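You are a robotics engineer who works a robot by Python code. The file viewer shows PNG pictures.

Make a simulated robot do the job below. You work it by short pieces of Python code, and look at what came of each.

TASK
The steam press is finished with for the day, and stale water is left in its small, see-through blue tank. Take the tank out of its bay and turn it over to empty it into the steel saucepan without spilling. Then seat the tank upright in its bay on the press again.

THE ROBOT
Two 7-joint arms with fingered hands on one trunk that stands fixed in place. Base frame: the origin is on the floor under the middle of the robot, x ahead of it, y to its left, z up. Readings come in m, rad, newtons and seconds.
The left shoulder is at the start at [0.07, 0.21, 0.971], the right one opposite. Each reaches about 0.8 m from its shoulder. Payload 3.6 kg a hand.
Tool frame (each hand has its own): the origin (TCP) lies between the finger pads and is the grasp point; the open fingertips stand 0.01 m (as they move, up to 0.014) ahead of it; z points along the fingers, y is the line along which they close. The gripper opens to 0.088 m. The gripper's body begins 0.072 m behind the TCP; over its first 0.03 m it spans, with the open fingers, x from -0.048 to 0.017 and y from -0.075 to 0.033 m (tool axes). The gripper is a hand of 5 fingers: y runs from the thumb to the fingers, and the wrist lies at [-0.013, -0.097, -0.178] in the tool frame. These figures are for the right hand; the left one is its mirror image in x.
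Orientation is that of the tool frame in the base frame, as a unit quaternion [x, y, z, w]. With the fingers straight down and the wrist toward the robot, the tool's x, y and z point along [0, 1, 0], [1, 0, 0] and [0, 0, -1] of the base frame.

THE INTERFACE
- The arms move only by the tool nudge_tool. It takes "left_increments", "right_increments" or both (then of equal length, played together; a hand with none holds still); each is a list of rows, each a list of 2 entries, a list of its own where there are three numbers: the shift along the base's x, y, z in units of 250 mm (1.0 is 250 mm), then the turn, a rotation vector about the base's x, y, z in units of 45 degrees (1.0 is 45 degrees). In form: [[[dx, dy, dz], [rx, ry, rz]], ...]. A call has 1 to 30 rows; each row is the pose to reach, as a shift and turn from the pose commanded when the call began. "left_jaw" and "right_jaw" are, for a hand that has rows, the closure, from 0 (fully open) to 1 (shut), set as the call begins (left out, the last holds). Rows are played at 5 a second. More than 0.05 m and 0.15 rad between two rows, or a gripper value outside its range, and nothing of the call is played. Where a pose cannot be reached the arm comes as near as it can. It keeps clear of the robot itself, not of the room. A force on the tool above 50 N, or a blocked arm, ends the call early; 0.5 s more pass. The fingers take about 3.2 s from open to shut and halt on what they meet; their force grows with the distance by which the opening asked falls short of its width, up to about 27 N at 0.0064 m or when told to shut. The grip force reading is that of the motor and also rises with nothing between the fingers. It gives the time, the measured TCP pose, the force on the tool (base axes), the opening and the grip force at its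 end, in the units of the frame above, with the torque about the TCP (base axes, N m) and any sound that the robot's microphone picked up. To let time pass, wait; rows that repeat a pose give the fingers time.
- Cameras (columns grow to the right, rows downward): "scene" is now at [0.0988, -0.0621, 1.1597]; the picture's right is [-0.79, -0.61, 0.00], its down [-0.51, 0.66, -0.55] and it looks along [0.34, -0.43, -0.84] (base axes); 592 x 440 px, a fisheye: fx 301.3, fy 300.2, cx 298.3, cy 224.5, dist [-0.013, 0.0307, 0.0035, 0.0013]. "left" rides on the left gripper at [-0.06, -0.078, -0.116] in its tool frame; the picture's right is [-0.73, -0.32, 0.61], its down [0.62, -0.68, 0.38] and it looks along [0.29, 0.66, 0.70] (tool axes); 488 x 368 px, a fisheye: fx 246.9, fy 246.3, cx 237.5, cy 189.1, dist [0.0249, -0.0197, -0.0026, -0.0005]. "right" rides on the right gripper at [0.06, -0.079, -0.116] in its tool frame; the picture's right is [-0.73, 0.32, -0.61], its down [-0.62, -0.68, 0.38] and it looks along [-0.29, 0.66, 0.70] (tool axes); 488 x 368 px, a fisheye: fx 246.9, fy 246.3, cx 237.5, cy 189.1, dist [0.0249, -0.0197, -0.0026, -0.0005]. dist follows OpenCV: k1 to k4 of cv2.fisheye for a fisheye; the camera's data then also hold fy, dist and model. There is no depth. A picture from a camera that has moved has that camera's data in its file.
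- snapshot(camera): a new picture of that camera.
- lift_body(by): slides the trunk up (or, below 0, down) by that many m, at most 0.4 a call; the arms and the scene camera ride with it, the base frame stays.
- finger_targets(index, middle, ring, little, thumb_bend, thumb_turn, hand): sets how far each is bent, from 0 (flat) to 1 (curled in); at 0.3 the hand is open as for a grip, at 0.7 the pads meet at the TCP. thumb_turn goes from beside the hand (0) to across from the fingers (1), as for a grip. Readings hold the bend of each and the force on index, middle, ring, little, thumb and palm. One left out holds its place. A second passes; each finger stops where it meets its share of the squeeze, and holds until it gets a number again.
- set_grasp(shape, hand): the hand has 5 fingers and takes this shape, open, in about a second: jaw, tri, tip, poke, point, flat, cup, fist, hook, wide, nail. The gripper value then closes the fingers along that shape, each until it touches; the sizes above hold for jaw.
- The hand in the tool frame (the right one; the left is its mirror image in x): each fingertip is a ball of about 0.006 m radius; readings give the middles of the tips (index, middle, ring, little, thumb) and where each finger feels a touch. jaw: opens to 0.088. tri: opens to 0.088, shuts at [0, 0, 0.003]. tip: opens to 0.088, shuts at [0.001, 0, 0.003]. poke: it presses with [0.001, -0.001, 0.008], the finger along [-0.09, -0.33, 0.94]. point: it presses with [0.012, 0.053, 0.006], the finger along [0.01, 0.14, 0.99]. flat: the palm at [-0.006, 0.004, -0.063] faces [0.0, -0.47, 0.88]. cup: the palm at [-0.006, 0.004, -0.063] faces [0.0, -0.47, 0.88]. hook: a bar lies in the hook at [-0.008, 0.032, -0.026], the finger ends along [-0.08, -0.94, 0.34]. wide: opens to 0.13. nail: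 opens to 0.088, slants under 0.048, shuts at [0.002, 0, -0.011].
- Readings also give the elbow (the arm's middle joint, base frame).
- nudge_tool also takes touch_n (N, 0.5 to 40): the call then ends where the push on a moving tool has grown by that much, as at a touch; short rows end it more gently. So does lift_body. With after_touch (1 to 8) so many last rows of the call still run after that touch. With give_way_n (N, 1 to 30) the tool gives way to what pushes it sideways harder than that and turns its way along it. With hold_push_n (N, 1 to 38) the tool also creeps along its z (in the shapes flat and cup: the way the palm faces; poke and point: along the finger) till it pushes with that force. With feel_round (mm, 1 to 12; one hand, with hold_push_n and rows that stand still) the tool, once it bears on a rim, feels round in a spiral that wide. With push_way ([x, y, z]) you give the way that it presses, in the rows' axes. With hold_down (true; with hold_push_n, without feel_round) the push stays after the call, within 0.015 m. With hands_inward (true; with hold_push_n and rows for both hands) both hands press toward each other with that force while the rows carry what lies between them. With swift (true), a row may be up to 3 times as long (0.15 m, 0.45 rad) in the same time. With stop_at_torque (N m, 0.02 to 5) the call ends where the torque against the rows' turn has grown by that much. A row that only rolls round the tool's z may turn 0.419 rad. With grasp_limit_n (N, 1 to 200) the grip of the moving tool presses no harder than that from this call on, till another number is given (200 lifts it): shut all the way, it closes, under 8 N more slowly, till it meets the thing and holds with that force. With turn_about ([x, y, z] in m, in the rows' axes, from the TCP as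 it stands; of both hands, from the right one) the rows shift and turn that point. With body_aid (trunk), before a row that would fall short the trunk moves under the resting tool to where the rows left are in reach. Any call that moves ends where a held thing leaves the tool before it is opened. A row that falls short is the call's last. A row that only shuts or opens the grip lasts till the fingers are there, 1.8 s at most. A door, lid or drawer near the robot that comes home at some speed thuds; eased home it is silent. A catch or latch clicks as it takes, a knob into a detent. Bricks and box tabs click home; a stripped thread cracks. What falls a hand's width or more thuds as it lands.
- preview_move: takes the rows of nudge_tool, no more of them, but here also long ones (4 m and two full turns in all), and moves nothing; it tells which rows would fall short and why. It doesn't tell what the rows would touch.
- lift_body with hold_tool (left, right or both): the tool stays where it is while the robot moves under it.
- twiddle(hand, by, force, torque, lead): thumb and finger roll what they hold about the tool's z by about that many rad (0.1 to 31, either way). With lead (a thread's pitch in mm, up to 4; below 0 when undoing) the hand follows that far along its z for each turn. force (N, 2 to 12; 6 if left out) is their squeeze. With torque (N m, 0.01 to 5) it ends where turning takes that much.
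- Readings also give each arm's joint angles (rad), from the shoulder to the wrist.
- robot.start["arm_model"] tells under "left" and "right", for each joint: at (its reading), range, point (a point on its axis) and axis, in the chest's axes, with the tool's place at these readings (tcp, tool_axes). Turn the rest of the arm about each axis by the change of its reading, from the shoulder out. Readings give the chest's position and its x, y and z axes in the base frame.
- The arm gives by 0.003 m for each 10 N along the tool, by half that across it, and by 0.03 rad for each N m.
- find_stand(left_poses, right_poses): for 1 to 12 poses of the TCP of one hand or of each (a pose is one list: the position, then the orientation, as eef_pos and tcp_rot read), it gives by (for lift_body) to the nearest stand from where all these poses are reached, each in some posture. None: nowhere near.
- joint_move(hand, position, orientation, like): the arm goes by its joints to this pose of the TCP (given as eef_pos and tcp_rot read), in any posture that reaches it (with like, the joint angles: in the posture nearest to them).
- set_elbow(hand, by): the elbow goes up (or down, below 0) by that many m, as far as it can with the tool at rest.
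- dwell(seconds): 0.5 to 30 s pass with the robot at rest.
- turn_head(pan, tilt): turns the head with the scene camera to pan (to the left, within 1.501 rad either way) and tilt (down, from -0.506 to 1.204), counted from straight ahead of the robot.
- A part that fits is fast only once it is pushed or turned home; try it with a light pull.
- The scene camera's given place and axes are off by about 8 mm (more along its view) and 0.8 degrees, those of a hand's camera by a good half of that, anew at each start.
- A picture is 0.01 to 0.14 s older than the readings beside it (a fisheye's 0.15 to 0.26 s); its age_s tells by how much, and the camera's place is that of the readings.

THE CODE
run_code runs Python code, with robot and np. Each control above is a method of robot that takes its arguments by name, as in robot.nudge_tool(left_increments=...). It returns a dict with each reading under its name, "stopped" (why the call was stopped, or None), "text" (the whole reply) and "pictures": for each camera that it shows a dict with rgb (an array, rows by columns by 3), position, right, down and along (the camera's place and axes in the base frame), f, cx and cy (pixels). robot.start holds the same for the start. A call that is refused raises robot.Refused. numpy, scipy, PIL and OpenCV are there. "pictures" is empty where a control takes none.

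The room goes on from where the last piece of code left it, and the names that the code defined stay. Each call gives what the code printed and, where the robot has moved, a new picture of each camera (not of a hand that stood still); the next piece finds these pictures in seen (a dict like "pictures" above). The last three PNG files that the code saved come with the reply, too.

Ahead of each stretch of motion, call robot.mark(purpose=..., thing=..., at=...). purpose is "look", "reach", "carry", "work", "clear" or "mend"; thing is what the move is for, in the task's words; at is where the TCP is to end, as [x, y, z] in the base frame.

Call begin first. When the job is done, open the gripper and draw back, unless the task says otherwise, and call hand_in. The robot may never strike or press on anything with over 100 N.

Request:
begin()

```text
The code runs in /workdir/runs/start0.
t: 0.0
left_eef_pos: [0.5657, -0.05, 1.1431]
left_tcp_rot: [0.708, 0.707, 0.001, 0.001]
left_contact_force: [-0.5, -0.1, -0.2]
left_moment: [-0.01, 0.02, -0.02]
left_width: 0.0879
left_grasp_force: 0.0
left_shape: jaw
left_bend: [0.3, 0.3, 0.3, 0.3, 0.3, 0.97]
left_finger forces: [0.0, 0.1, 0.0, 0.0, 0.0, 0.0]
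left_fingertips: [[-0.005, 0.0494, 0.0019], [0.0094, 0.05, 0.0037], [0.0233, 0.0497, -0.0003], [0.0354, 0.0476, -0.0163], [0.0003, -0.0506, 0.0016]]
left_joint angles: [2.512, -0.187, -2.236, 0.658, 2.323, -1.408, 0.679]
left_elbow: [0.2626, 0.1323, 1.2003]
right_eef_pos: [0.3621, -0.4263, 1.1026]
right_tcp_rot: [0.707, 0.708, 0.0, -0.001]
right_contact_force: [0.7, 0.2, -0.1]
right_moment: [-0.04, 0.02, 0.0]
right_width: 0.0878
right_grasp_force: 0.0
right_shape: jaw
right_bend: [0.3, 0.3, 0.3, 0.3, 0.3, 0.97]
right_finger forces: [0.0, 0.0, 0.0, 0.0, 0.0, 0.0]
right_fingertips: [[0.0048, 0.0492, 0.0012], [-0.009, 0.0499, 0.0028], [-0.0231, 0.0501, 0.0002], [-0.0361, 0.048, -0.0161], [-0.0004, -0.0505, 0.0008]]
right_joint angles: [0.503, 2.147, 0.086, 1.737, 2.126, -1.41, 0.187]
right_elbow: [0.016, -0.4655, 1.1316]
trunk travel left (down, up): [-0.506, 0.434]
chest position: [0.0014, -0.0015, 0.9705]
chest axes: [[1.0, 0.0, -0.0018], [0.0, 1.0, 0.0019], [0.0018, -0.0019, 1.0]]
head pan, tilt: [-0.909, 0.99]
at 0 s; pictures: scene, right, left
```

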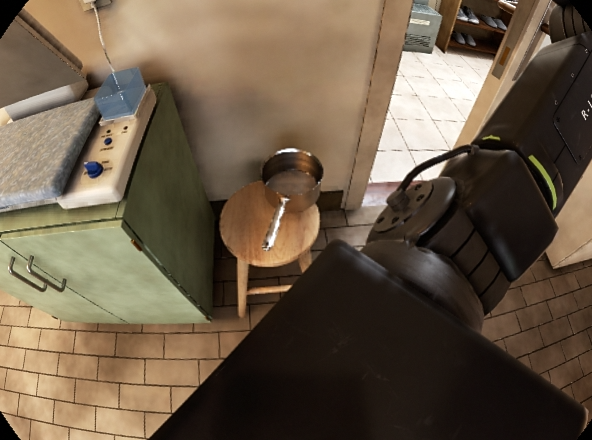

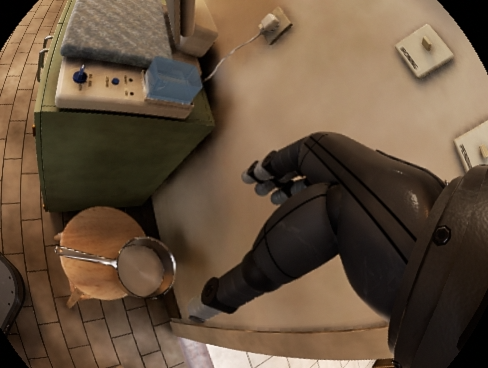

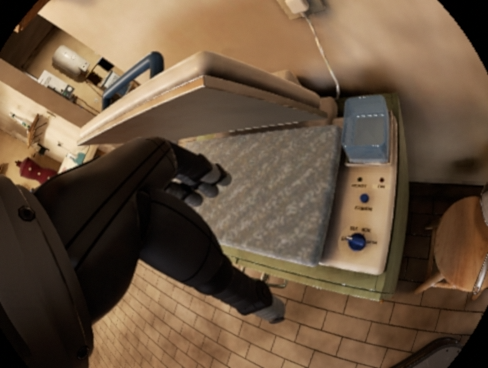

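```python
import cv2, json
from PIL import Image
S=robot.start
print(S.keys())
for k,p in S['pictures'].items():
    print(k,{a:b for a,b in p.items() if a!='rgb'})
    Image.fromarray(p['rgb']).resize((p['rgb'].shape[1]*3,p['rgb'].shape[0]*3),Image.LANCZOS).save(f's0_{k}.png')
print(S['arm_model'])
```

```text
dict_keys(['stopped', 'text', 't', 'left_eef_pos', 'left_tcp_rot', 'left_contact_force', 'left_moment', 'left_width', 'left_grasp_force', 'left_shape', 'left_bend', 'left_finger forces', 'left_fingertips', 'left_joint angles', 'left_elbow', 'right_eef_pos', 'right_tcp_rot', 'right_contact_force', 'right_moment', 'right_width', 'right_grasp_force', 'right_shape', 'right_bend', 'right_finger forces', 'right_fingertips', 'right_joint angles', 'right_elbow', 'trunk travel left (down, up)', 'chest position', 'chest axes', 'head pan, tilt', 'pictures', 'arm_model'])
scene {'position': array([ 0.0988, -0.0621,  1.1597]), 'right': array([-7.893e-01, -6.140e-01,  3.000e-04]), 'down': array([-0.5144,  0.661 , -0.5463]), 'along': array([ 0.3352, -0.4314, -0.8376]), 'f': 301.3, 'cx': 298.3, 'cy': 224.5, 'fy': 300.2, 'dist': array([-0.013 ,  0.0307,  0.0035,  0.0013]), 'model': 'fisheye', 'age_s': 0.217}
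right {'position': array([ 0.2833, -0.3663,  1.2186]), 'right': array([ 0.3239, -0.728 ,  0.6042]), 'down': array([-0.6819, -0.6223, -0.3844]), 'along': array([ 0.6558, -0.2874, -0.698 ]), 'f': 246.9, 'cx': 237.5, 'cy': 189.1, 'fy': 246.3, 'dist': array([ 0.0249, -0.0197, -0.0026, -0.0005]), 'model': 'fisheye', 'age_s': 0.211}
left {'position': array([ 0.4872, -0.1095,  1.2598]), 'right': array([-0.3223, -0.7254, -0.6082]), 'down': array([-0.6816,  0.6237, -0.3827]), 'along': array([ 0.6569,  0.2912, -0.6954]), 'f': 246.9, 'cx': 237.5, 'cy': 189.1, 'fy': 246.3, 'dist': array([ 0.0249, -0.0197, -0.0026, -0.0005]), 'model': 'fisheye', 'age_s': 0.233}
{'left': {'at': [2.51118, -0.18658, -2.23507, 0.65764, 2.32373, -1.40778, 0.67963], 'range': [[-1.15192, 2.96706], [-0.40143, 2.56563], [-2.56563, 2.56563], [0.03491, 2.51327], [-2.86234, 2.86234], [-1.41372, 1.41372], [-3.00197, 3.00197]], 'point': [[0.0682, 0.1442, 0.0], [0.0682, 0.2121, -0.0001], [0.1214, 0.1952, 0.0731], [0.2575, 0.1331, 0.2298], [0.3244, 0.09, 0.2864], [0.4649, -0.0327, 0.353], [0.4982, -0.0328, 0.3091]], 'axis': [[0.0, -1.0, 0.0019], [-0.8088, 0.0011, 0.5881], [-0.5779, 0.1841, -0.7951], [0.7041, 0.6051, -0.3716], [-0.7096, 0.6191, -0.3363], [-0.5009, -0.779, -0.3773], [-0.6042, 0.0025, 0.7968]], 'slides': [False, False, False, False, False, False, False], 'tcp': [0.5624, -0.0458, 0.1755], 'tool_axes': [[0.0, 1.0, -0.0032], [1.0, 0.0, 0.003], [0.003, -0.0032, -1.0]]}, 'right': {'at': [0.50335, 2.14588, 0.08517, 1.73625, 2.12564, -1.41092, 0.1864], 'range': [[-1.15192, 2.96706], [-0.40143, 2.56563], [-2.56563, 2.56563], [0.03491, 2.51327], [-2.86234, 2.86234], [-1.41372, 1.41372], [-3.00197, 3.00197]], 'point': [[0.0682, -0.1406, 0.0005], [0.0682, -0.2085, 0.0007], [0.044, -0.2856, 0.0446], [0.0118, -0.4643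, 0.163], [0.0893, -0.4709, 0.2221], [0.2614, -0.4343, 0.3129], [0.2946, -0.4344, 0.269]], 'axis': [[0.0, -1.0, 0.0019], [-0.8751, -0.0009, -0.484], [-0.2633, -0.8383, 0.4775], [-0.4791, 0.5432, 0.6895], [0.8693, 0.1846, 0.4586], [0.1489, -0.9823, 0.1133], [0.6037, -0.0004, -0.7972]], 'slides': [False, False, False, False, False, False, False], 'tcp': [0.3587, -0.4219, 0.1353], 'tool_axes': [[-0.0012, 1.0, -0.0015], [1.0, 0.0012, 0.0024], [0.0024, -0.0015, -1.0]]}}
at 0 s; pictures: s0_scene.png, s0_right.png, s0_left.png
```

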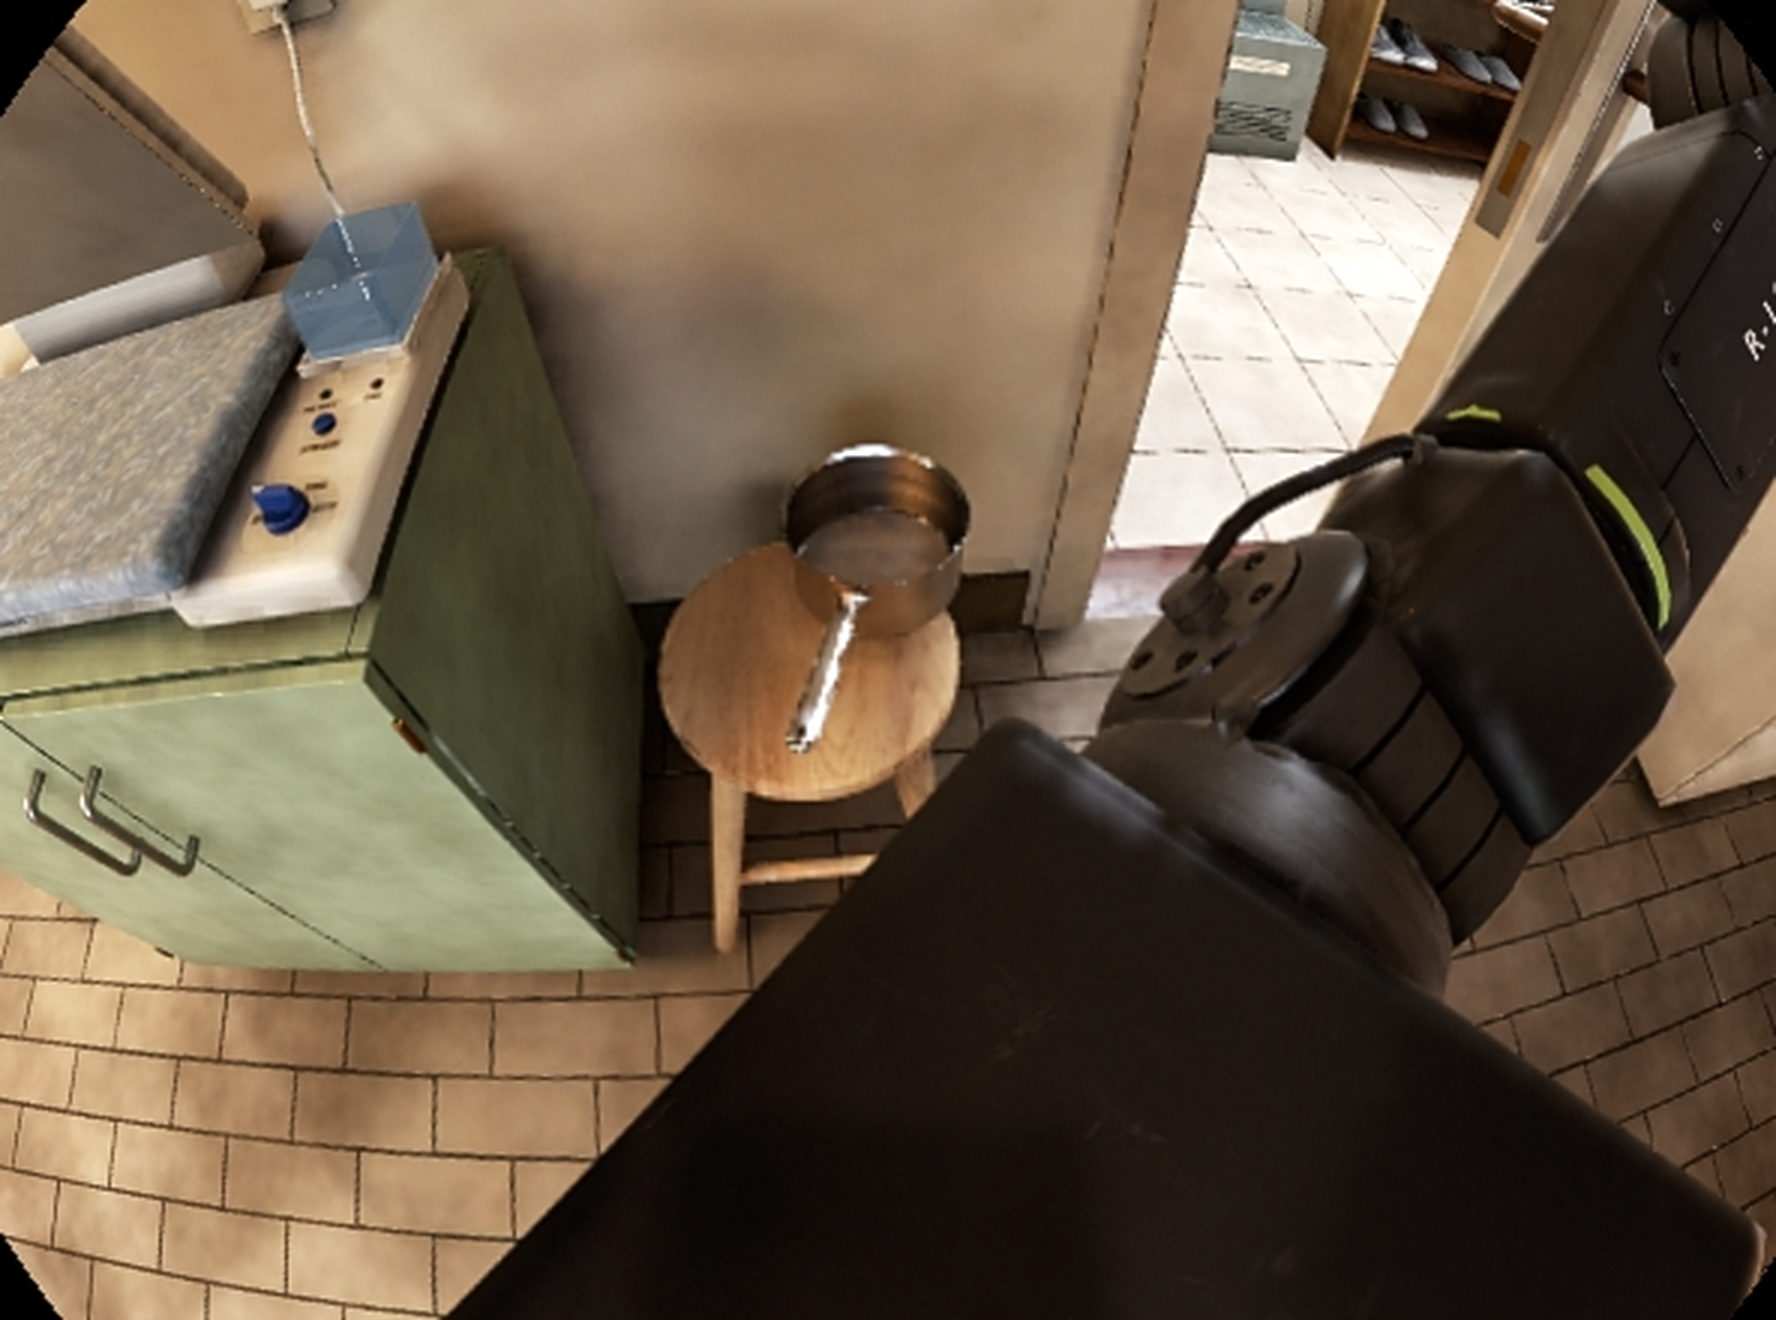

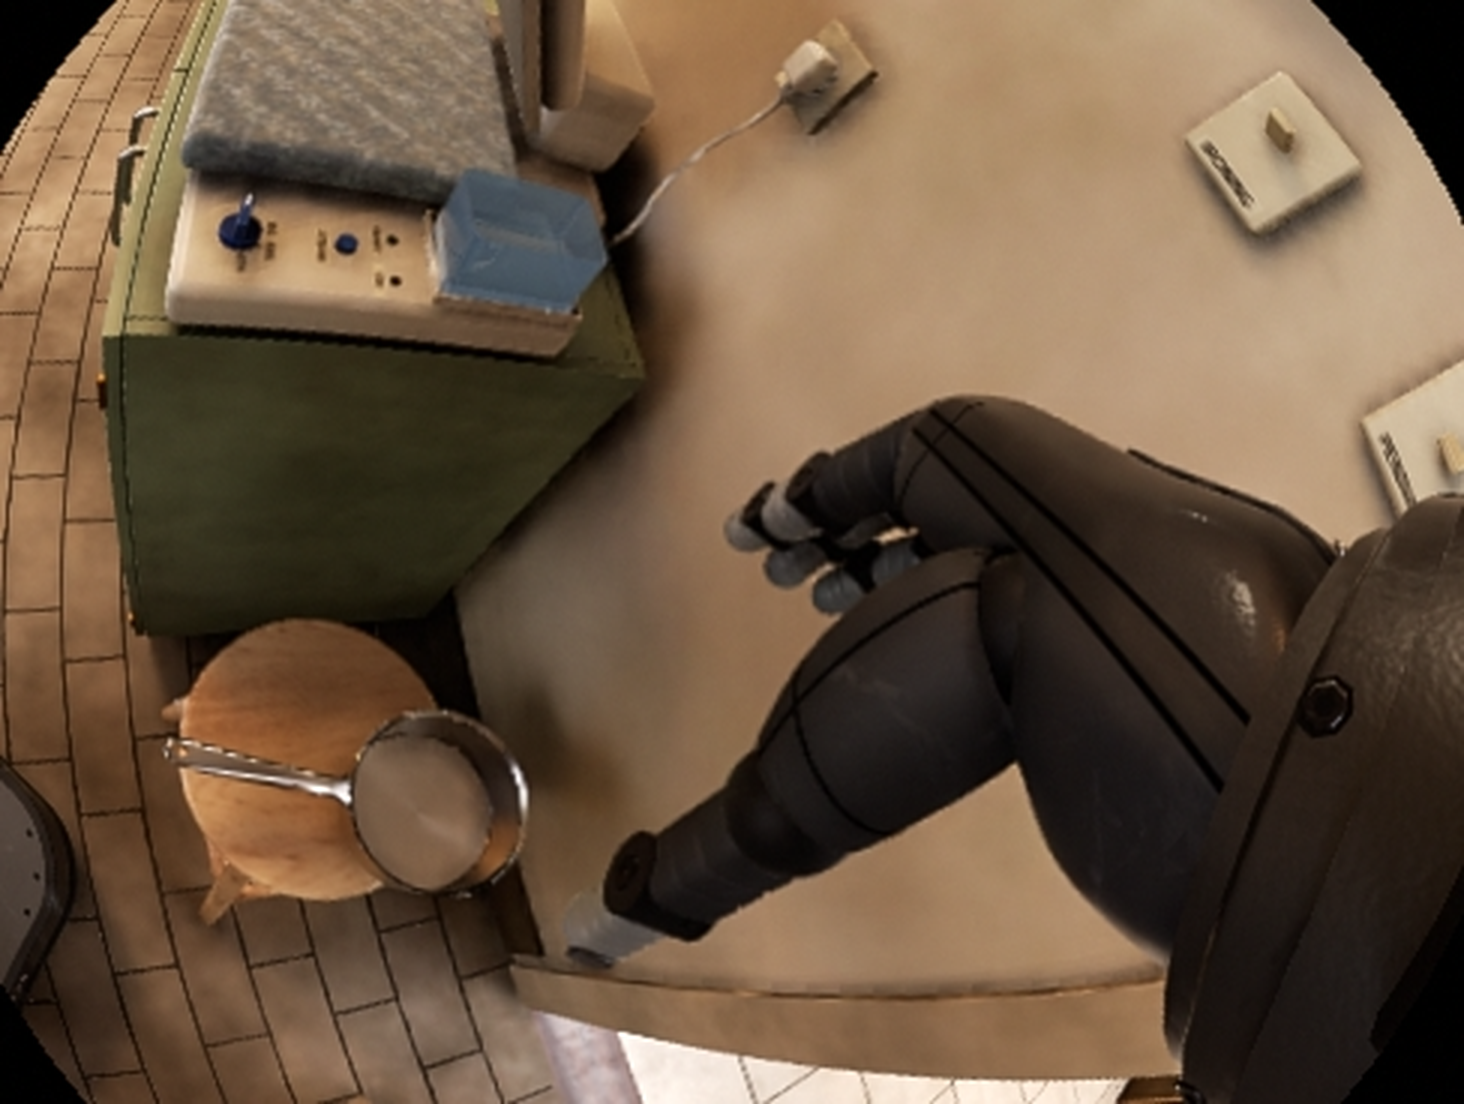

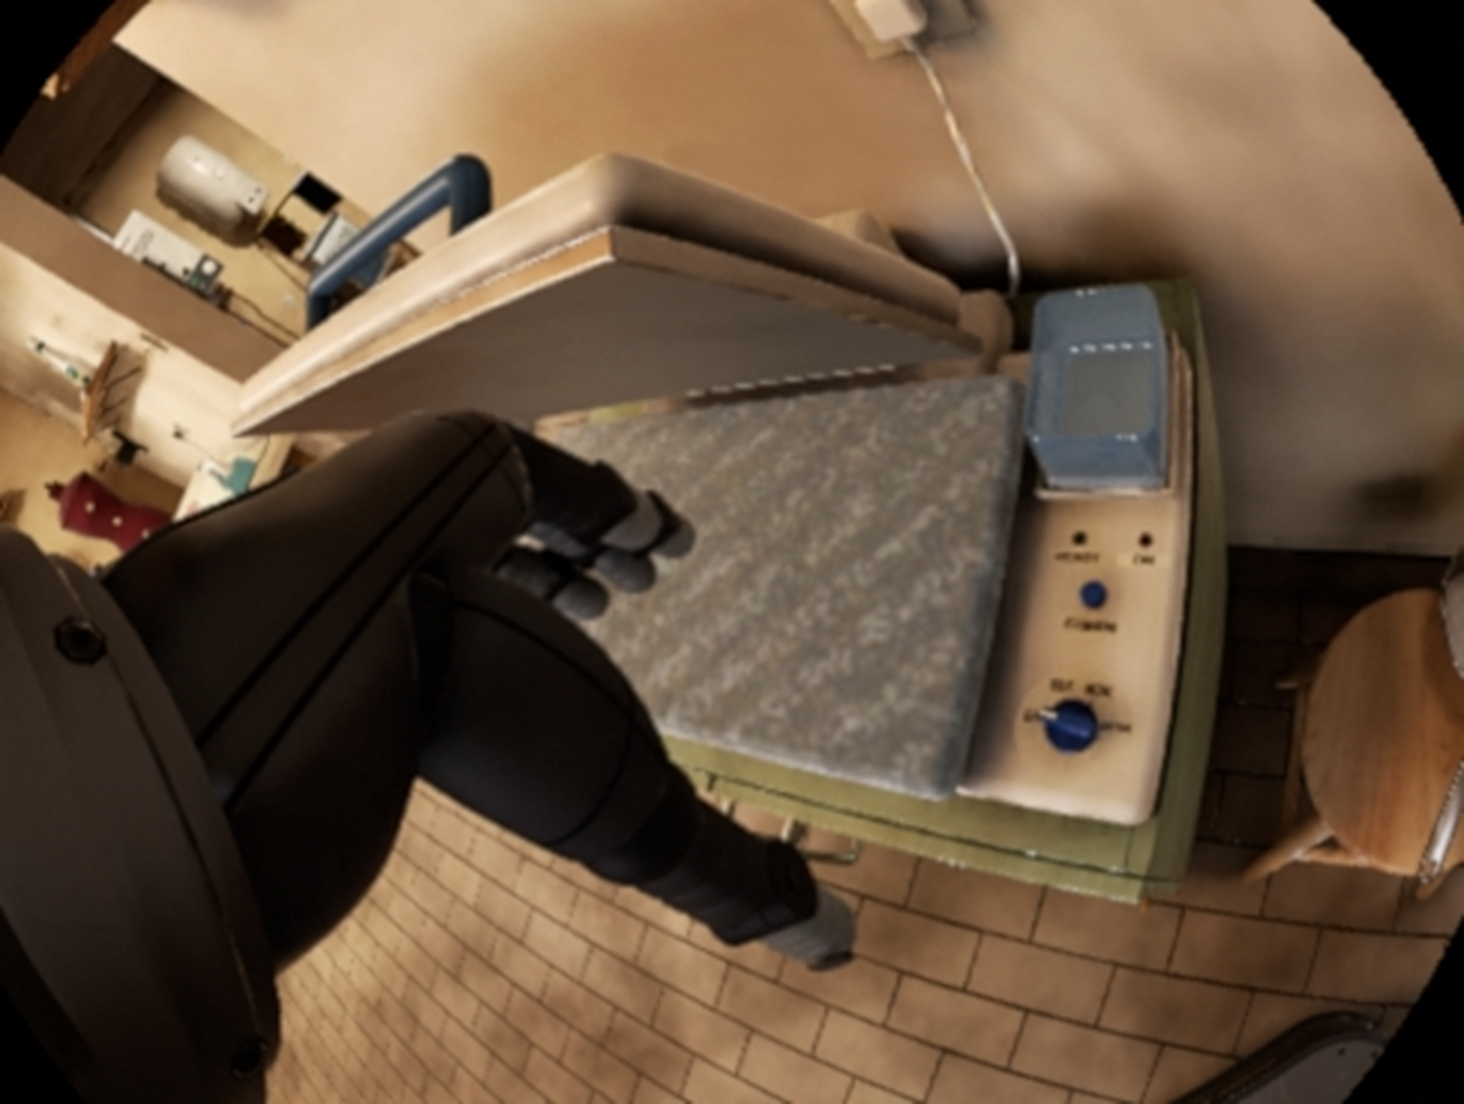

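```python
from scipy.spatial.transform import Rotation as R
from scipy.optimize import least_squares
def KD(p): return np.array([[p['f'],0,p['cx']],[0,p['fy'],p['cy']],[0,0,1.]]),np.array(p['dist'],float).reshape(4,1)
def axes(p): return np.array([p['right'],p['down'],p['along']]).T
def ray(p,u,v):
    K,D=KD(p)
    x=(u-K[0,2])/K[0,0]; y=(v-K[1,2])/K[1,1]; td=np.hypot(x,y); t=td; k=D.ravel()
    for i in range(30):
        t-= (t*(1+k[0]*t**2+k[1]*t**4+k[2]*t**6+k[3]*t**8)-td)/(1+3*k[0]*t**2+5*k[1]*t**4+7*k[2]*t**6+9*k[3]*t**8)
    d=np.array([np.sin(t)*x/max(td,1e-9),np.sin(t)*y/max(td,1e-9),np.cos(t)])
    d=axes(p)@d
    return np.array(p['position']),d/np.linalg.norm(d)
def proj(p,X):
    X=np.atleast_2d(X); c=(X-p['position'])@axes(p); k=np.ravel(p['dist'])
    r=np.hypot(c[:,0],c[:,1]); t=np.arctan2(r,c[:,2]); td=t*(1+k[0]*t**2+k[1]*t**4+k[2]*t**6+k[3]*t**8)
    return np.c_[p['cx']+p['f']*td*c[:,0]/np.maximum(r,1e-9),p['cy']+p['fy']*td*c[:,1]/np.maximum(r,1e-9)]
def tri(obs):
    A=np.zeros((3,3));b=np.zeros(3);rs=[]
    for p,u,v in obs:
        o,d=ray(p,u,v);M=np.eye(3)-np.outer(d,d);A+=M;b+=M@o;rs.append((o,M))
    X=np.linalg.solve(A,b)
    return X.round(4),[round(float(np.linalg.norm(M@(X-o))),4) for o,M in rs]
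def onz(p,u,v,z):
    o,d=ray(p,u,v);return o+d*(z-o[2])/d[2]
def crop(p,x0,y0,x1,y1,s,name,pts=None,lines=None,grid=True,gamma=1.0):
    im=p['rgb'][y0:y1,x0:x1]
    if gamma!=1: im=(255*(im/255.)**gamma).astype(np.uint8)
    im=cv2.resize(im,None,fx=s,fy=s,interpolation=cv2.INTER_CUBIC).copy()
    f=lambda u,v:(int(round((u-x0+.5)*s)),int(round((v-y0+.5)*s)))
    if grid:
        for u in range((x0+9)//10*10,x1,10):
            cv2.line(im,f(u,y0-.5),f(u,y0+.7),(255,255,0),1);cv2.putText(im,str(u),(f(u,0)[0]-12,28),0,.4,(255,255,0),1)
        for v in range((y0+9)//10*10,y1,10):
            cv2.line(im,f(x0-.5,v),f(x0+.7,v),(255,255,0),1);cv2.putText(im,str(v),(16,f(0,v)[1]+4),0,.4,(255,255,0),1)
    if pts is not None:
        for u,v in proj(p,pts): cv2.circle(im,f(u,v),3,(255,0,0),1)
    if lines is not None:
        for a,b in lines:
            q=proj(p,np.linspace(a,b,10))
            for i in range(9): cv2.line(im,f(*q[i]),f(*q[i+1]),(255,0,0),1)
    Image.fromarray(im).save(name)
def avgsnap(c,n=4):
    ps=[robot.snapshot(camera=c)['pictures'][c] for i in range(n)]
    p=dict(ps[-1]); p['rgb']=np.mean([q['rgb'] for q in ps],0).round().astype(np.uint8); return p
P0={c:avgsnap(c) for c in ['scene','left','right']}
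crop(P0['scene'],80,55,170,145,12,'a.png')
crop(P0['left'],325,85,415,175,12,'b.png')
crop(P0['right'],130,40,220,130,12,'c.png')
```

```text
at 0 s; pictures: a.png, b.png, c.png
```

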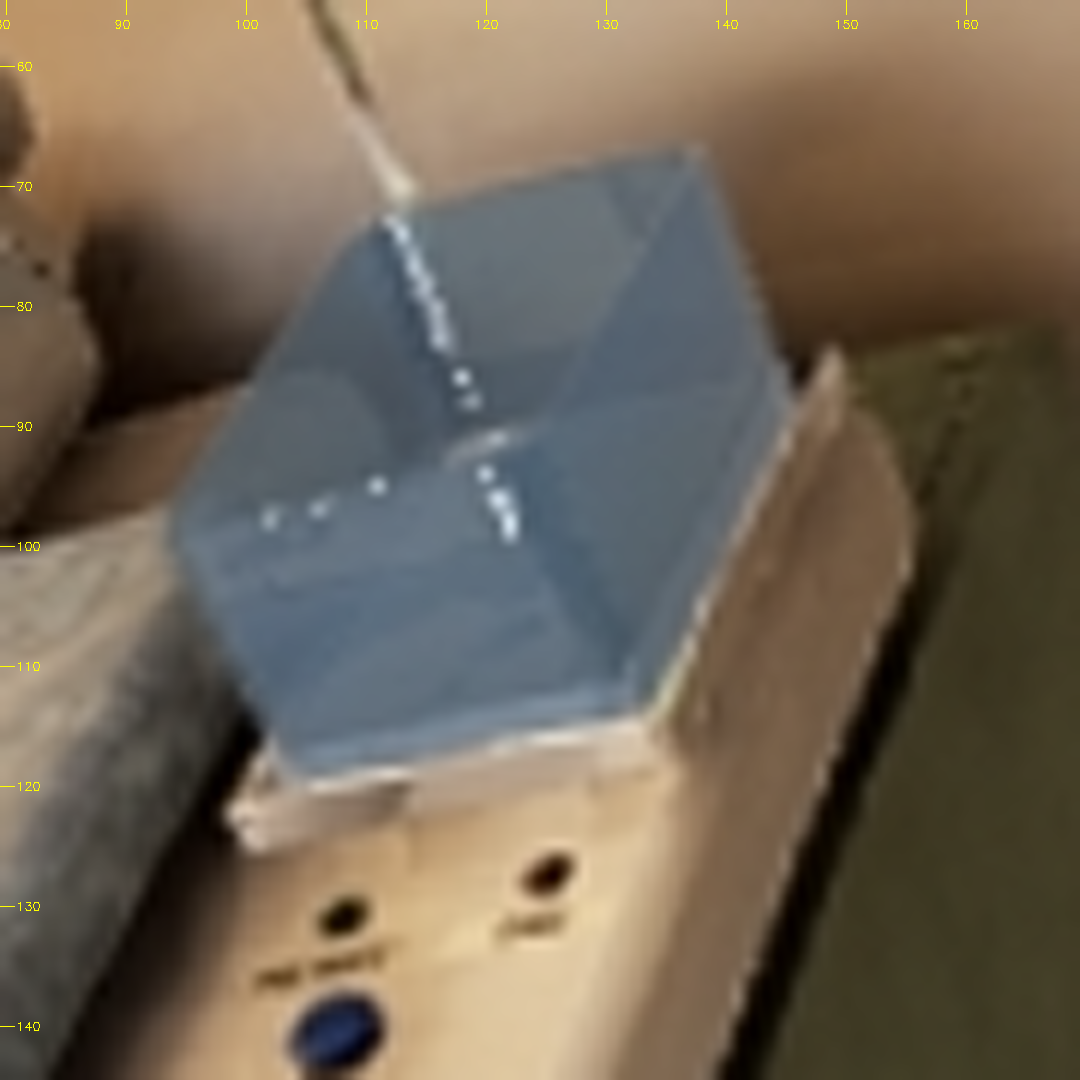

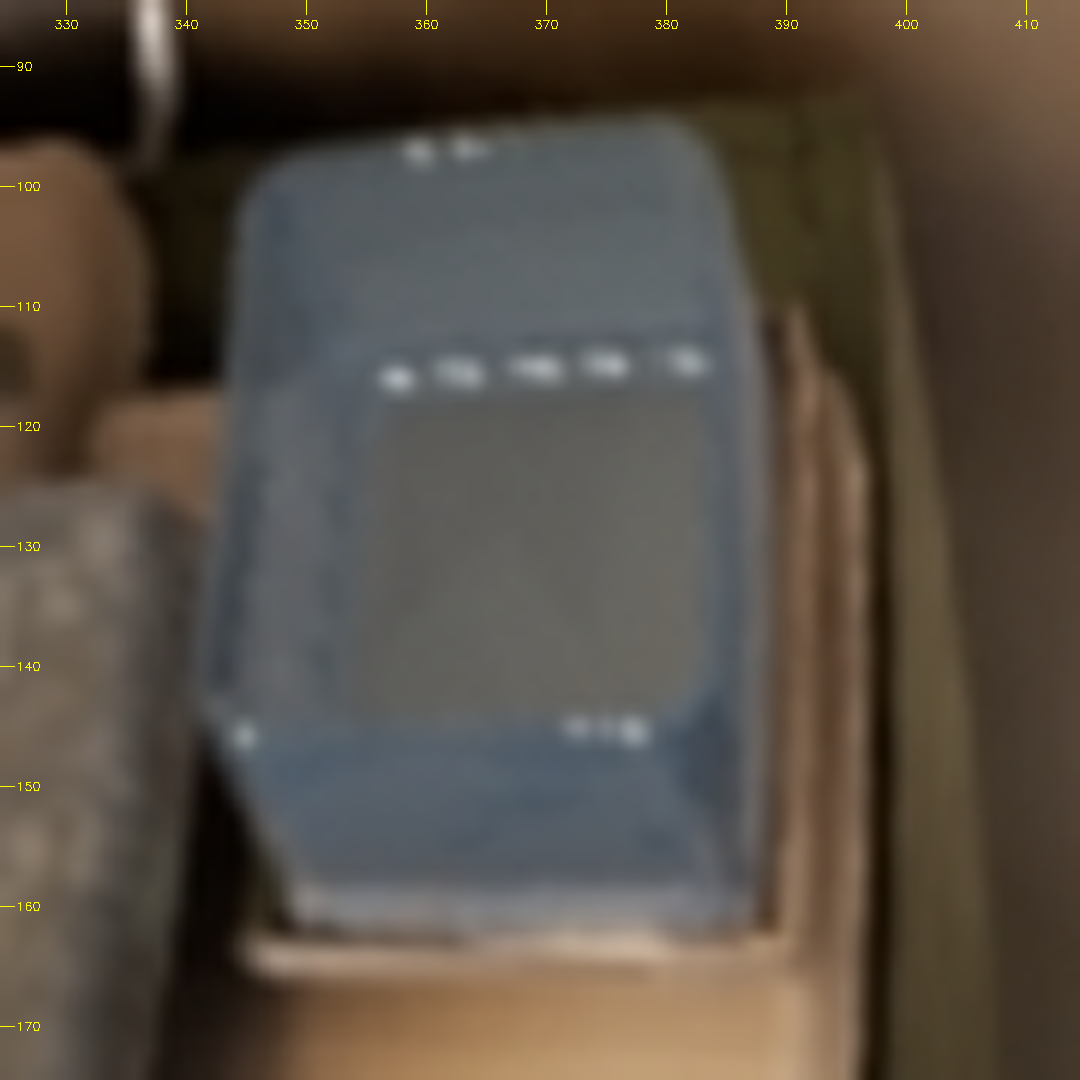

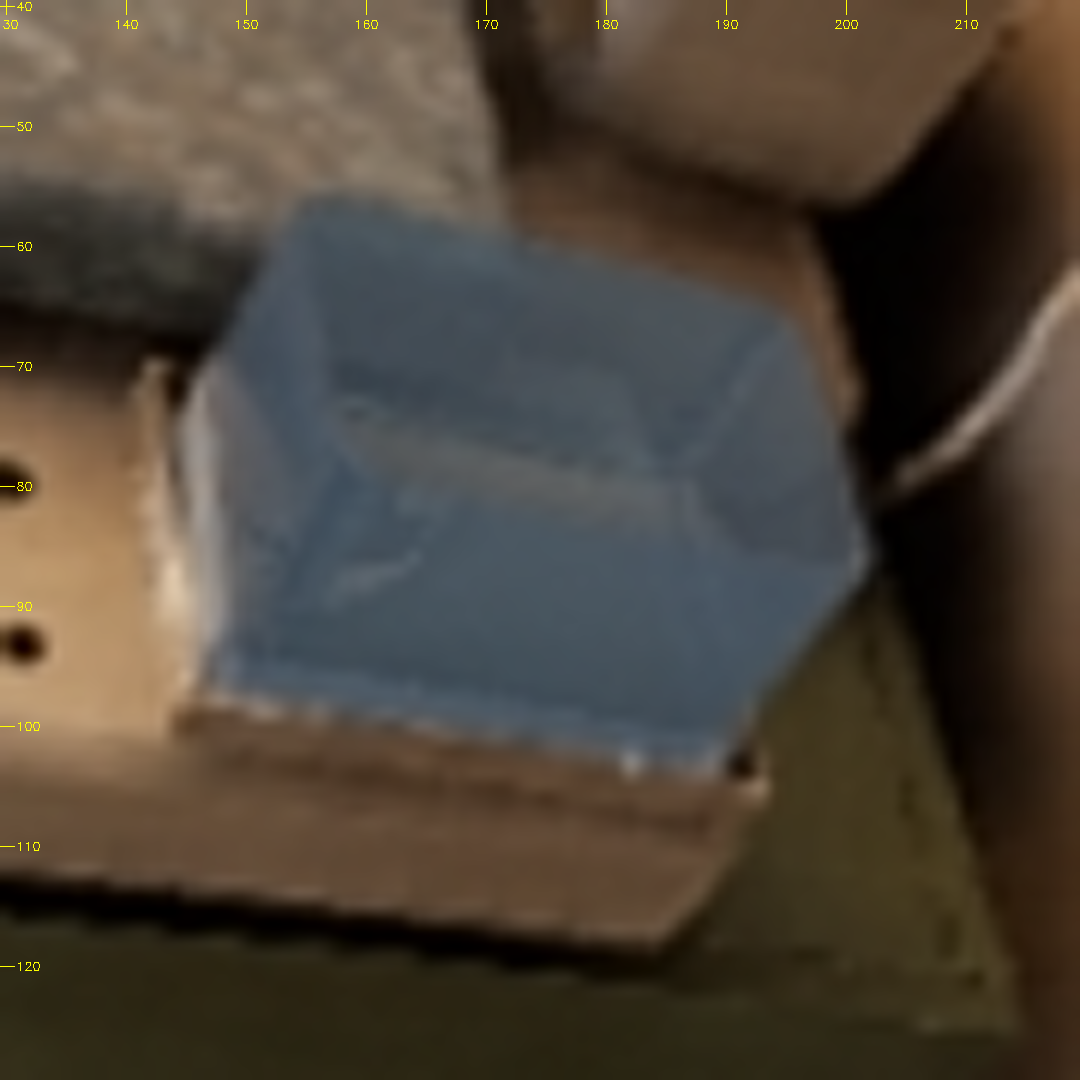

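```python
s,l,r=P0['scene'],P0['left'],P0['right']
pts={'ready':[(108.2,130.8),(359.6,179.3),(130,79.7)],
'on':[(125.2,127.3),(381.7,179.8),(131.4,93.3)],
'power':[(107.7,140.5),(364,198),(115,81)],
'tFL':[(93.5,98.5),(341.5,146),(154.5,56)],
'tFR':[(123.5,91),(383,145),(158.5,80)],
'tBR':[(138,66.5),(383,94),(202,87)],
'tBL':[(110.5,72.5),(345,98),(195,66)],
'fFL':[(98.5,122),(344.5,163.5),(142,69.5)],
'fFR':[(134.5,115),(390.5,163.5),(145,98)],
'fBR':[(149,83.5),(391,110),(193,105)],
'cabBR':[(166,82),(397,92.5),(214.5,125)],
'cabFR':[(122,220),(381,300.5),(34.5,112)],
}
for k,v in pts.items():
    print(k,tri([(c,*q) for c,q in zip((s,l,r),v)]), tri([(c,*q) for c,q in zip((l,r),v[1:])]))
crop(s,210,135,340,275,8,'a.png')
crop(r,45,195,190,315,8,'c.png')
crop(l,180,30,420,300,4,'b.png')
```

```text
ready (array([ 0.71  , -0.1705,  0.8158]), [0.0073, 0.007, 0.0039]) (array([ 0.7188, -0.1652,  0.804 ]), [0.0014, 0.0014])
on (array([ 0.6798, -0.2021,  0.8144]), [0.0067, 0.0062, 0.0033]) (array([ 0.6866, -0.198 ,  0.8042]), [0.0011, 0.0011])
power (array([ 0.6728, -0.1531,  0.8181]), [0.0069, 0.0067, 0.0036]) (array([ 0.6803, -0.1476,  0.8066]), [0.0011, 0.0011])
tFL (array([ 0.7513, -0.181 ,  0.8835]), [0.0086, 0.0083, 0.0037]) (array([ 0.7633, -0.1751,  0.871 ]), [0.0007, 0.0007])
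tFR (array([ 0.6991, -0.2365,  0.8799]), [0.0079, 0.0077, 0.0039]) (array([ 0.7087, -0.233 ,  0.8673]), [0.0003, 0.0003])
tBR (array([ 0.7786, -0.3155,  0.8831]), [0.008, 0.0063, 0.004]) (array([ 0.7861, -0.3128,  0.8767]), [0.0021, 0.0021])
tBL (array([ 0.8329, -0.2606,  0.884 ]), [0.0107, 0.0096, 0.006]) (array([ 0.8488, -0.2563,  0.8707]), [0.003, 0.003])
fFL (array([ 0.7539, -0.1682,  0.8263]), [0.0075, 0.0072, 0.0038]) (array([ 0.7642, -0.1627,  0.8143]), [0.0014, 0.0014])
fFR (array([ 0.6893, -0.235 ,  0.8217]), [0.0071, 0.0062, 0.0038]) (array([ 0.6959, -0.2314,  0.8128]), [0.0019, 0.0019])
fBR (array([ 0.777 , -0.326 ,  0.8262]), [0.0094, 0.0078, 0.0044]) (array([ 0.7873, -0.3234,  0.8153]), [0.0019, 0.0019])
cabBR (array([ 0.8428, -0.4045,  0.7697]), [0.008, 0.0064, 0.0039]) (array([ 0.8524, -0.4038,  0.7597]), [0.0017, 0.0017])
cabFR (array([ 0.5039, -0.0721,  0.7708]), [0.0068, 0.0074, 0.004]) (array([ 0.5071, -0.0636,  0.7554]), [0.0003, 0.0003])
at 0 s; pictures: a.png, c.png, b.png
```

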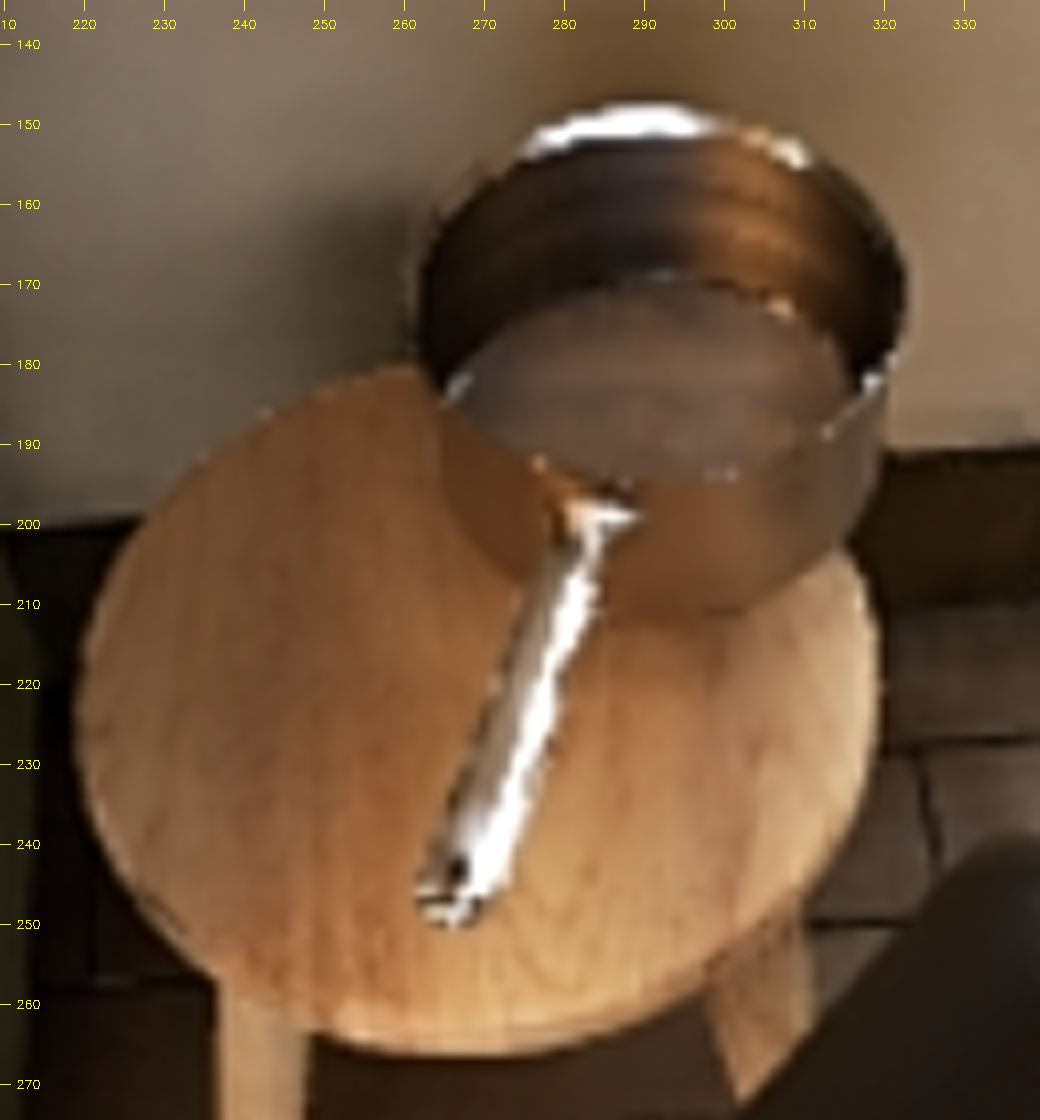

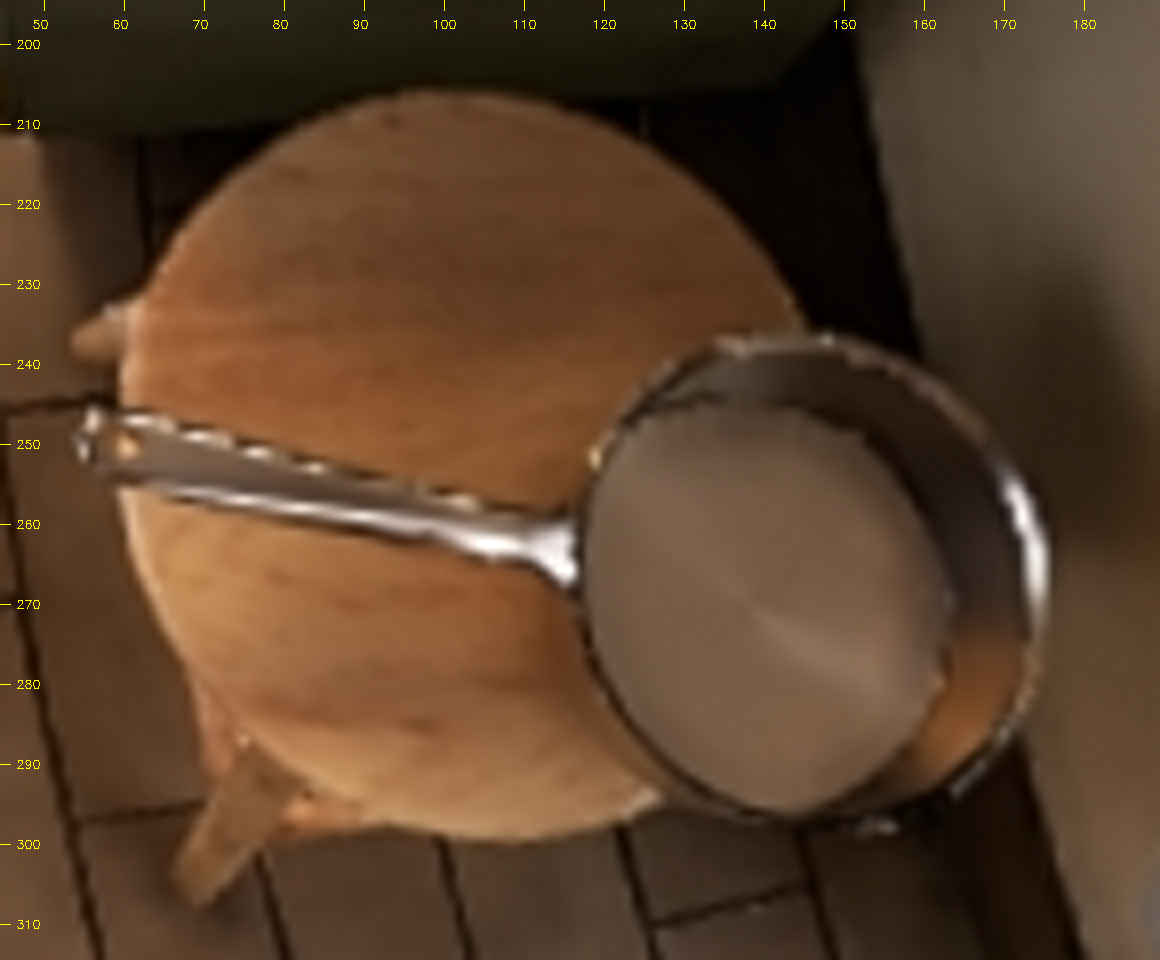

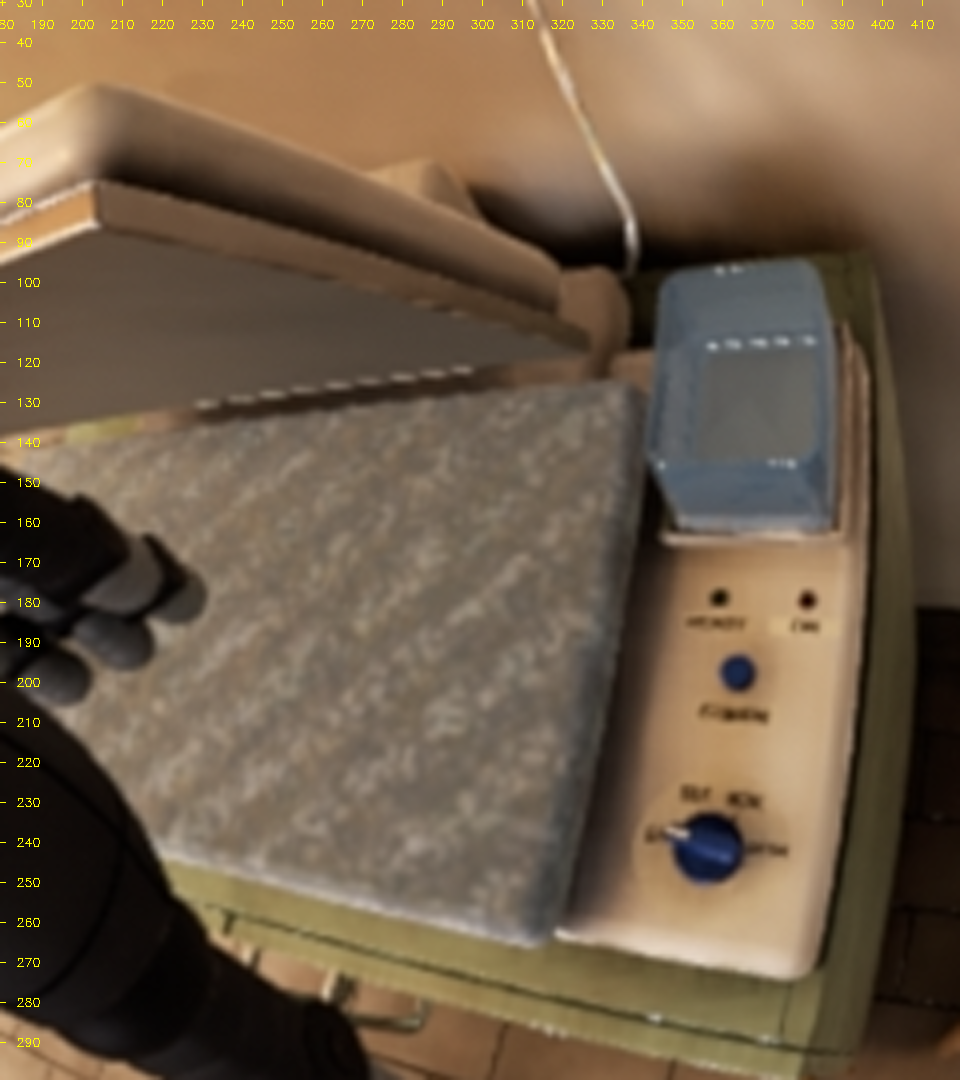

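```python
def ortho(p,z,xr,yr,res):
    xs=np.arange(xr[1],xr[0],-res); ys=np.arange(yr[1],yr[0],-res)
    X,Y=np.meshgrid(xs,ys,indexing='ij')
    q=proj(p,np.c_[X.ravel(),Y.ravel(),np.full(X.size,z)]).astype(np.float32)
    return cv2.remap(p['rgb'],q[:,0].reshape(X.shape),q[:,1].reshape(X.shape),cv2.INTER_CUBIC)
for n,p in zip('abc',(s,l,r)):
    im=ortho(p,0,(-0.2,1.2),(-1.1,0.9),0.0015)
    im=(255*(im/255.)**0.7).astype(np.uint8)
    Image.fromarray(im).save(n+'.png')
```

```text
at 0 s; pictures: a.png, b.png, c.png
```

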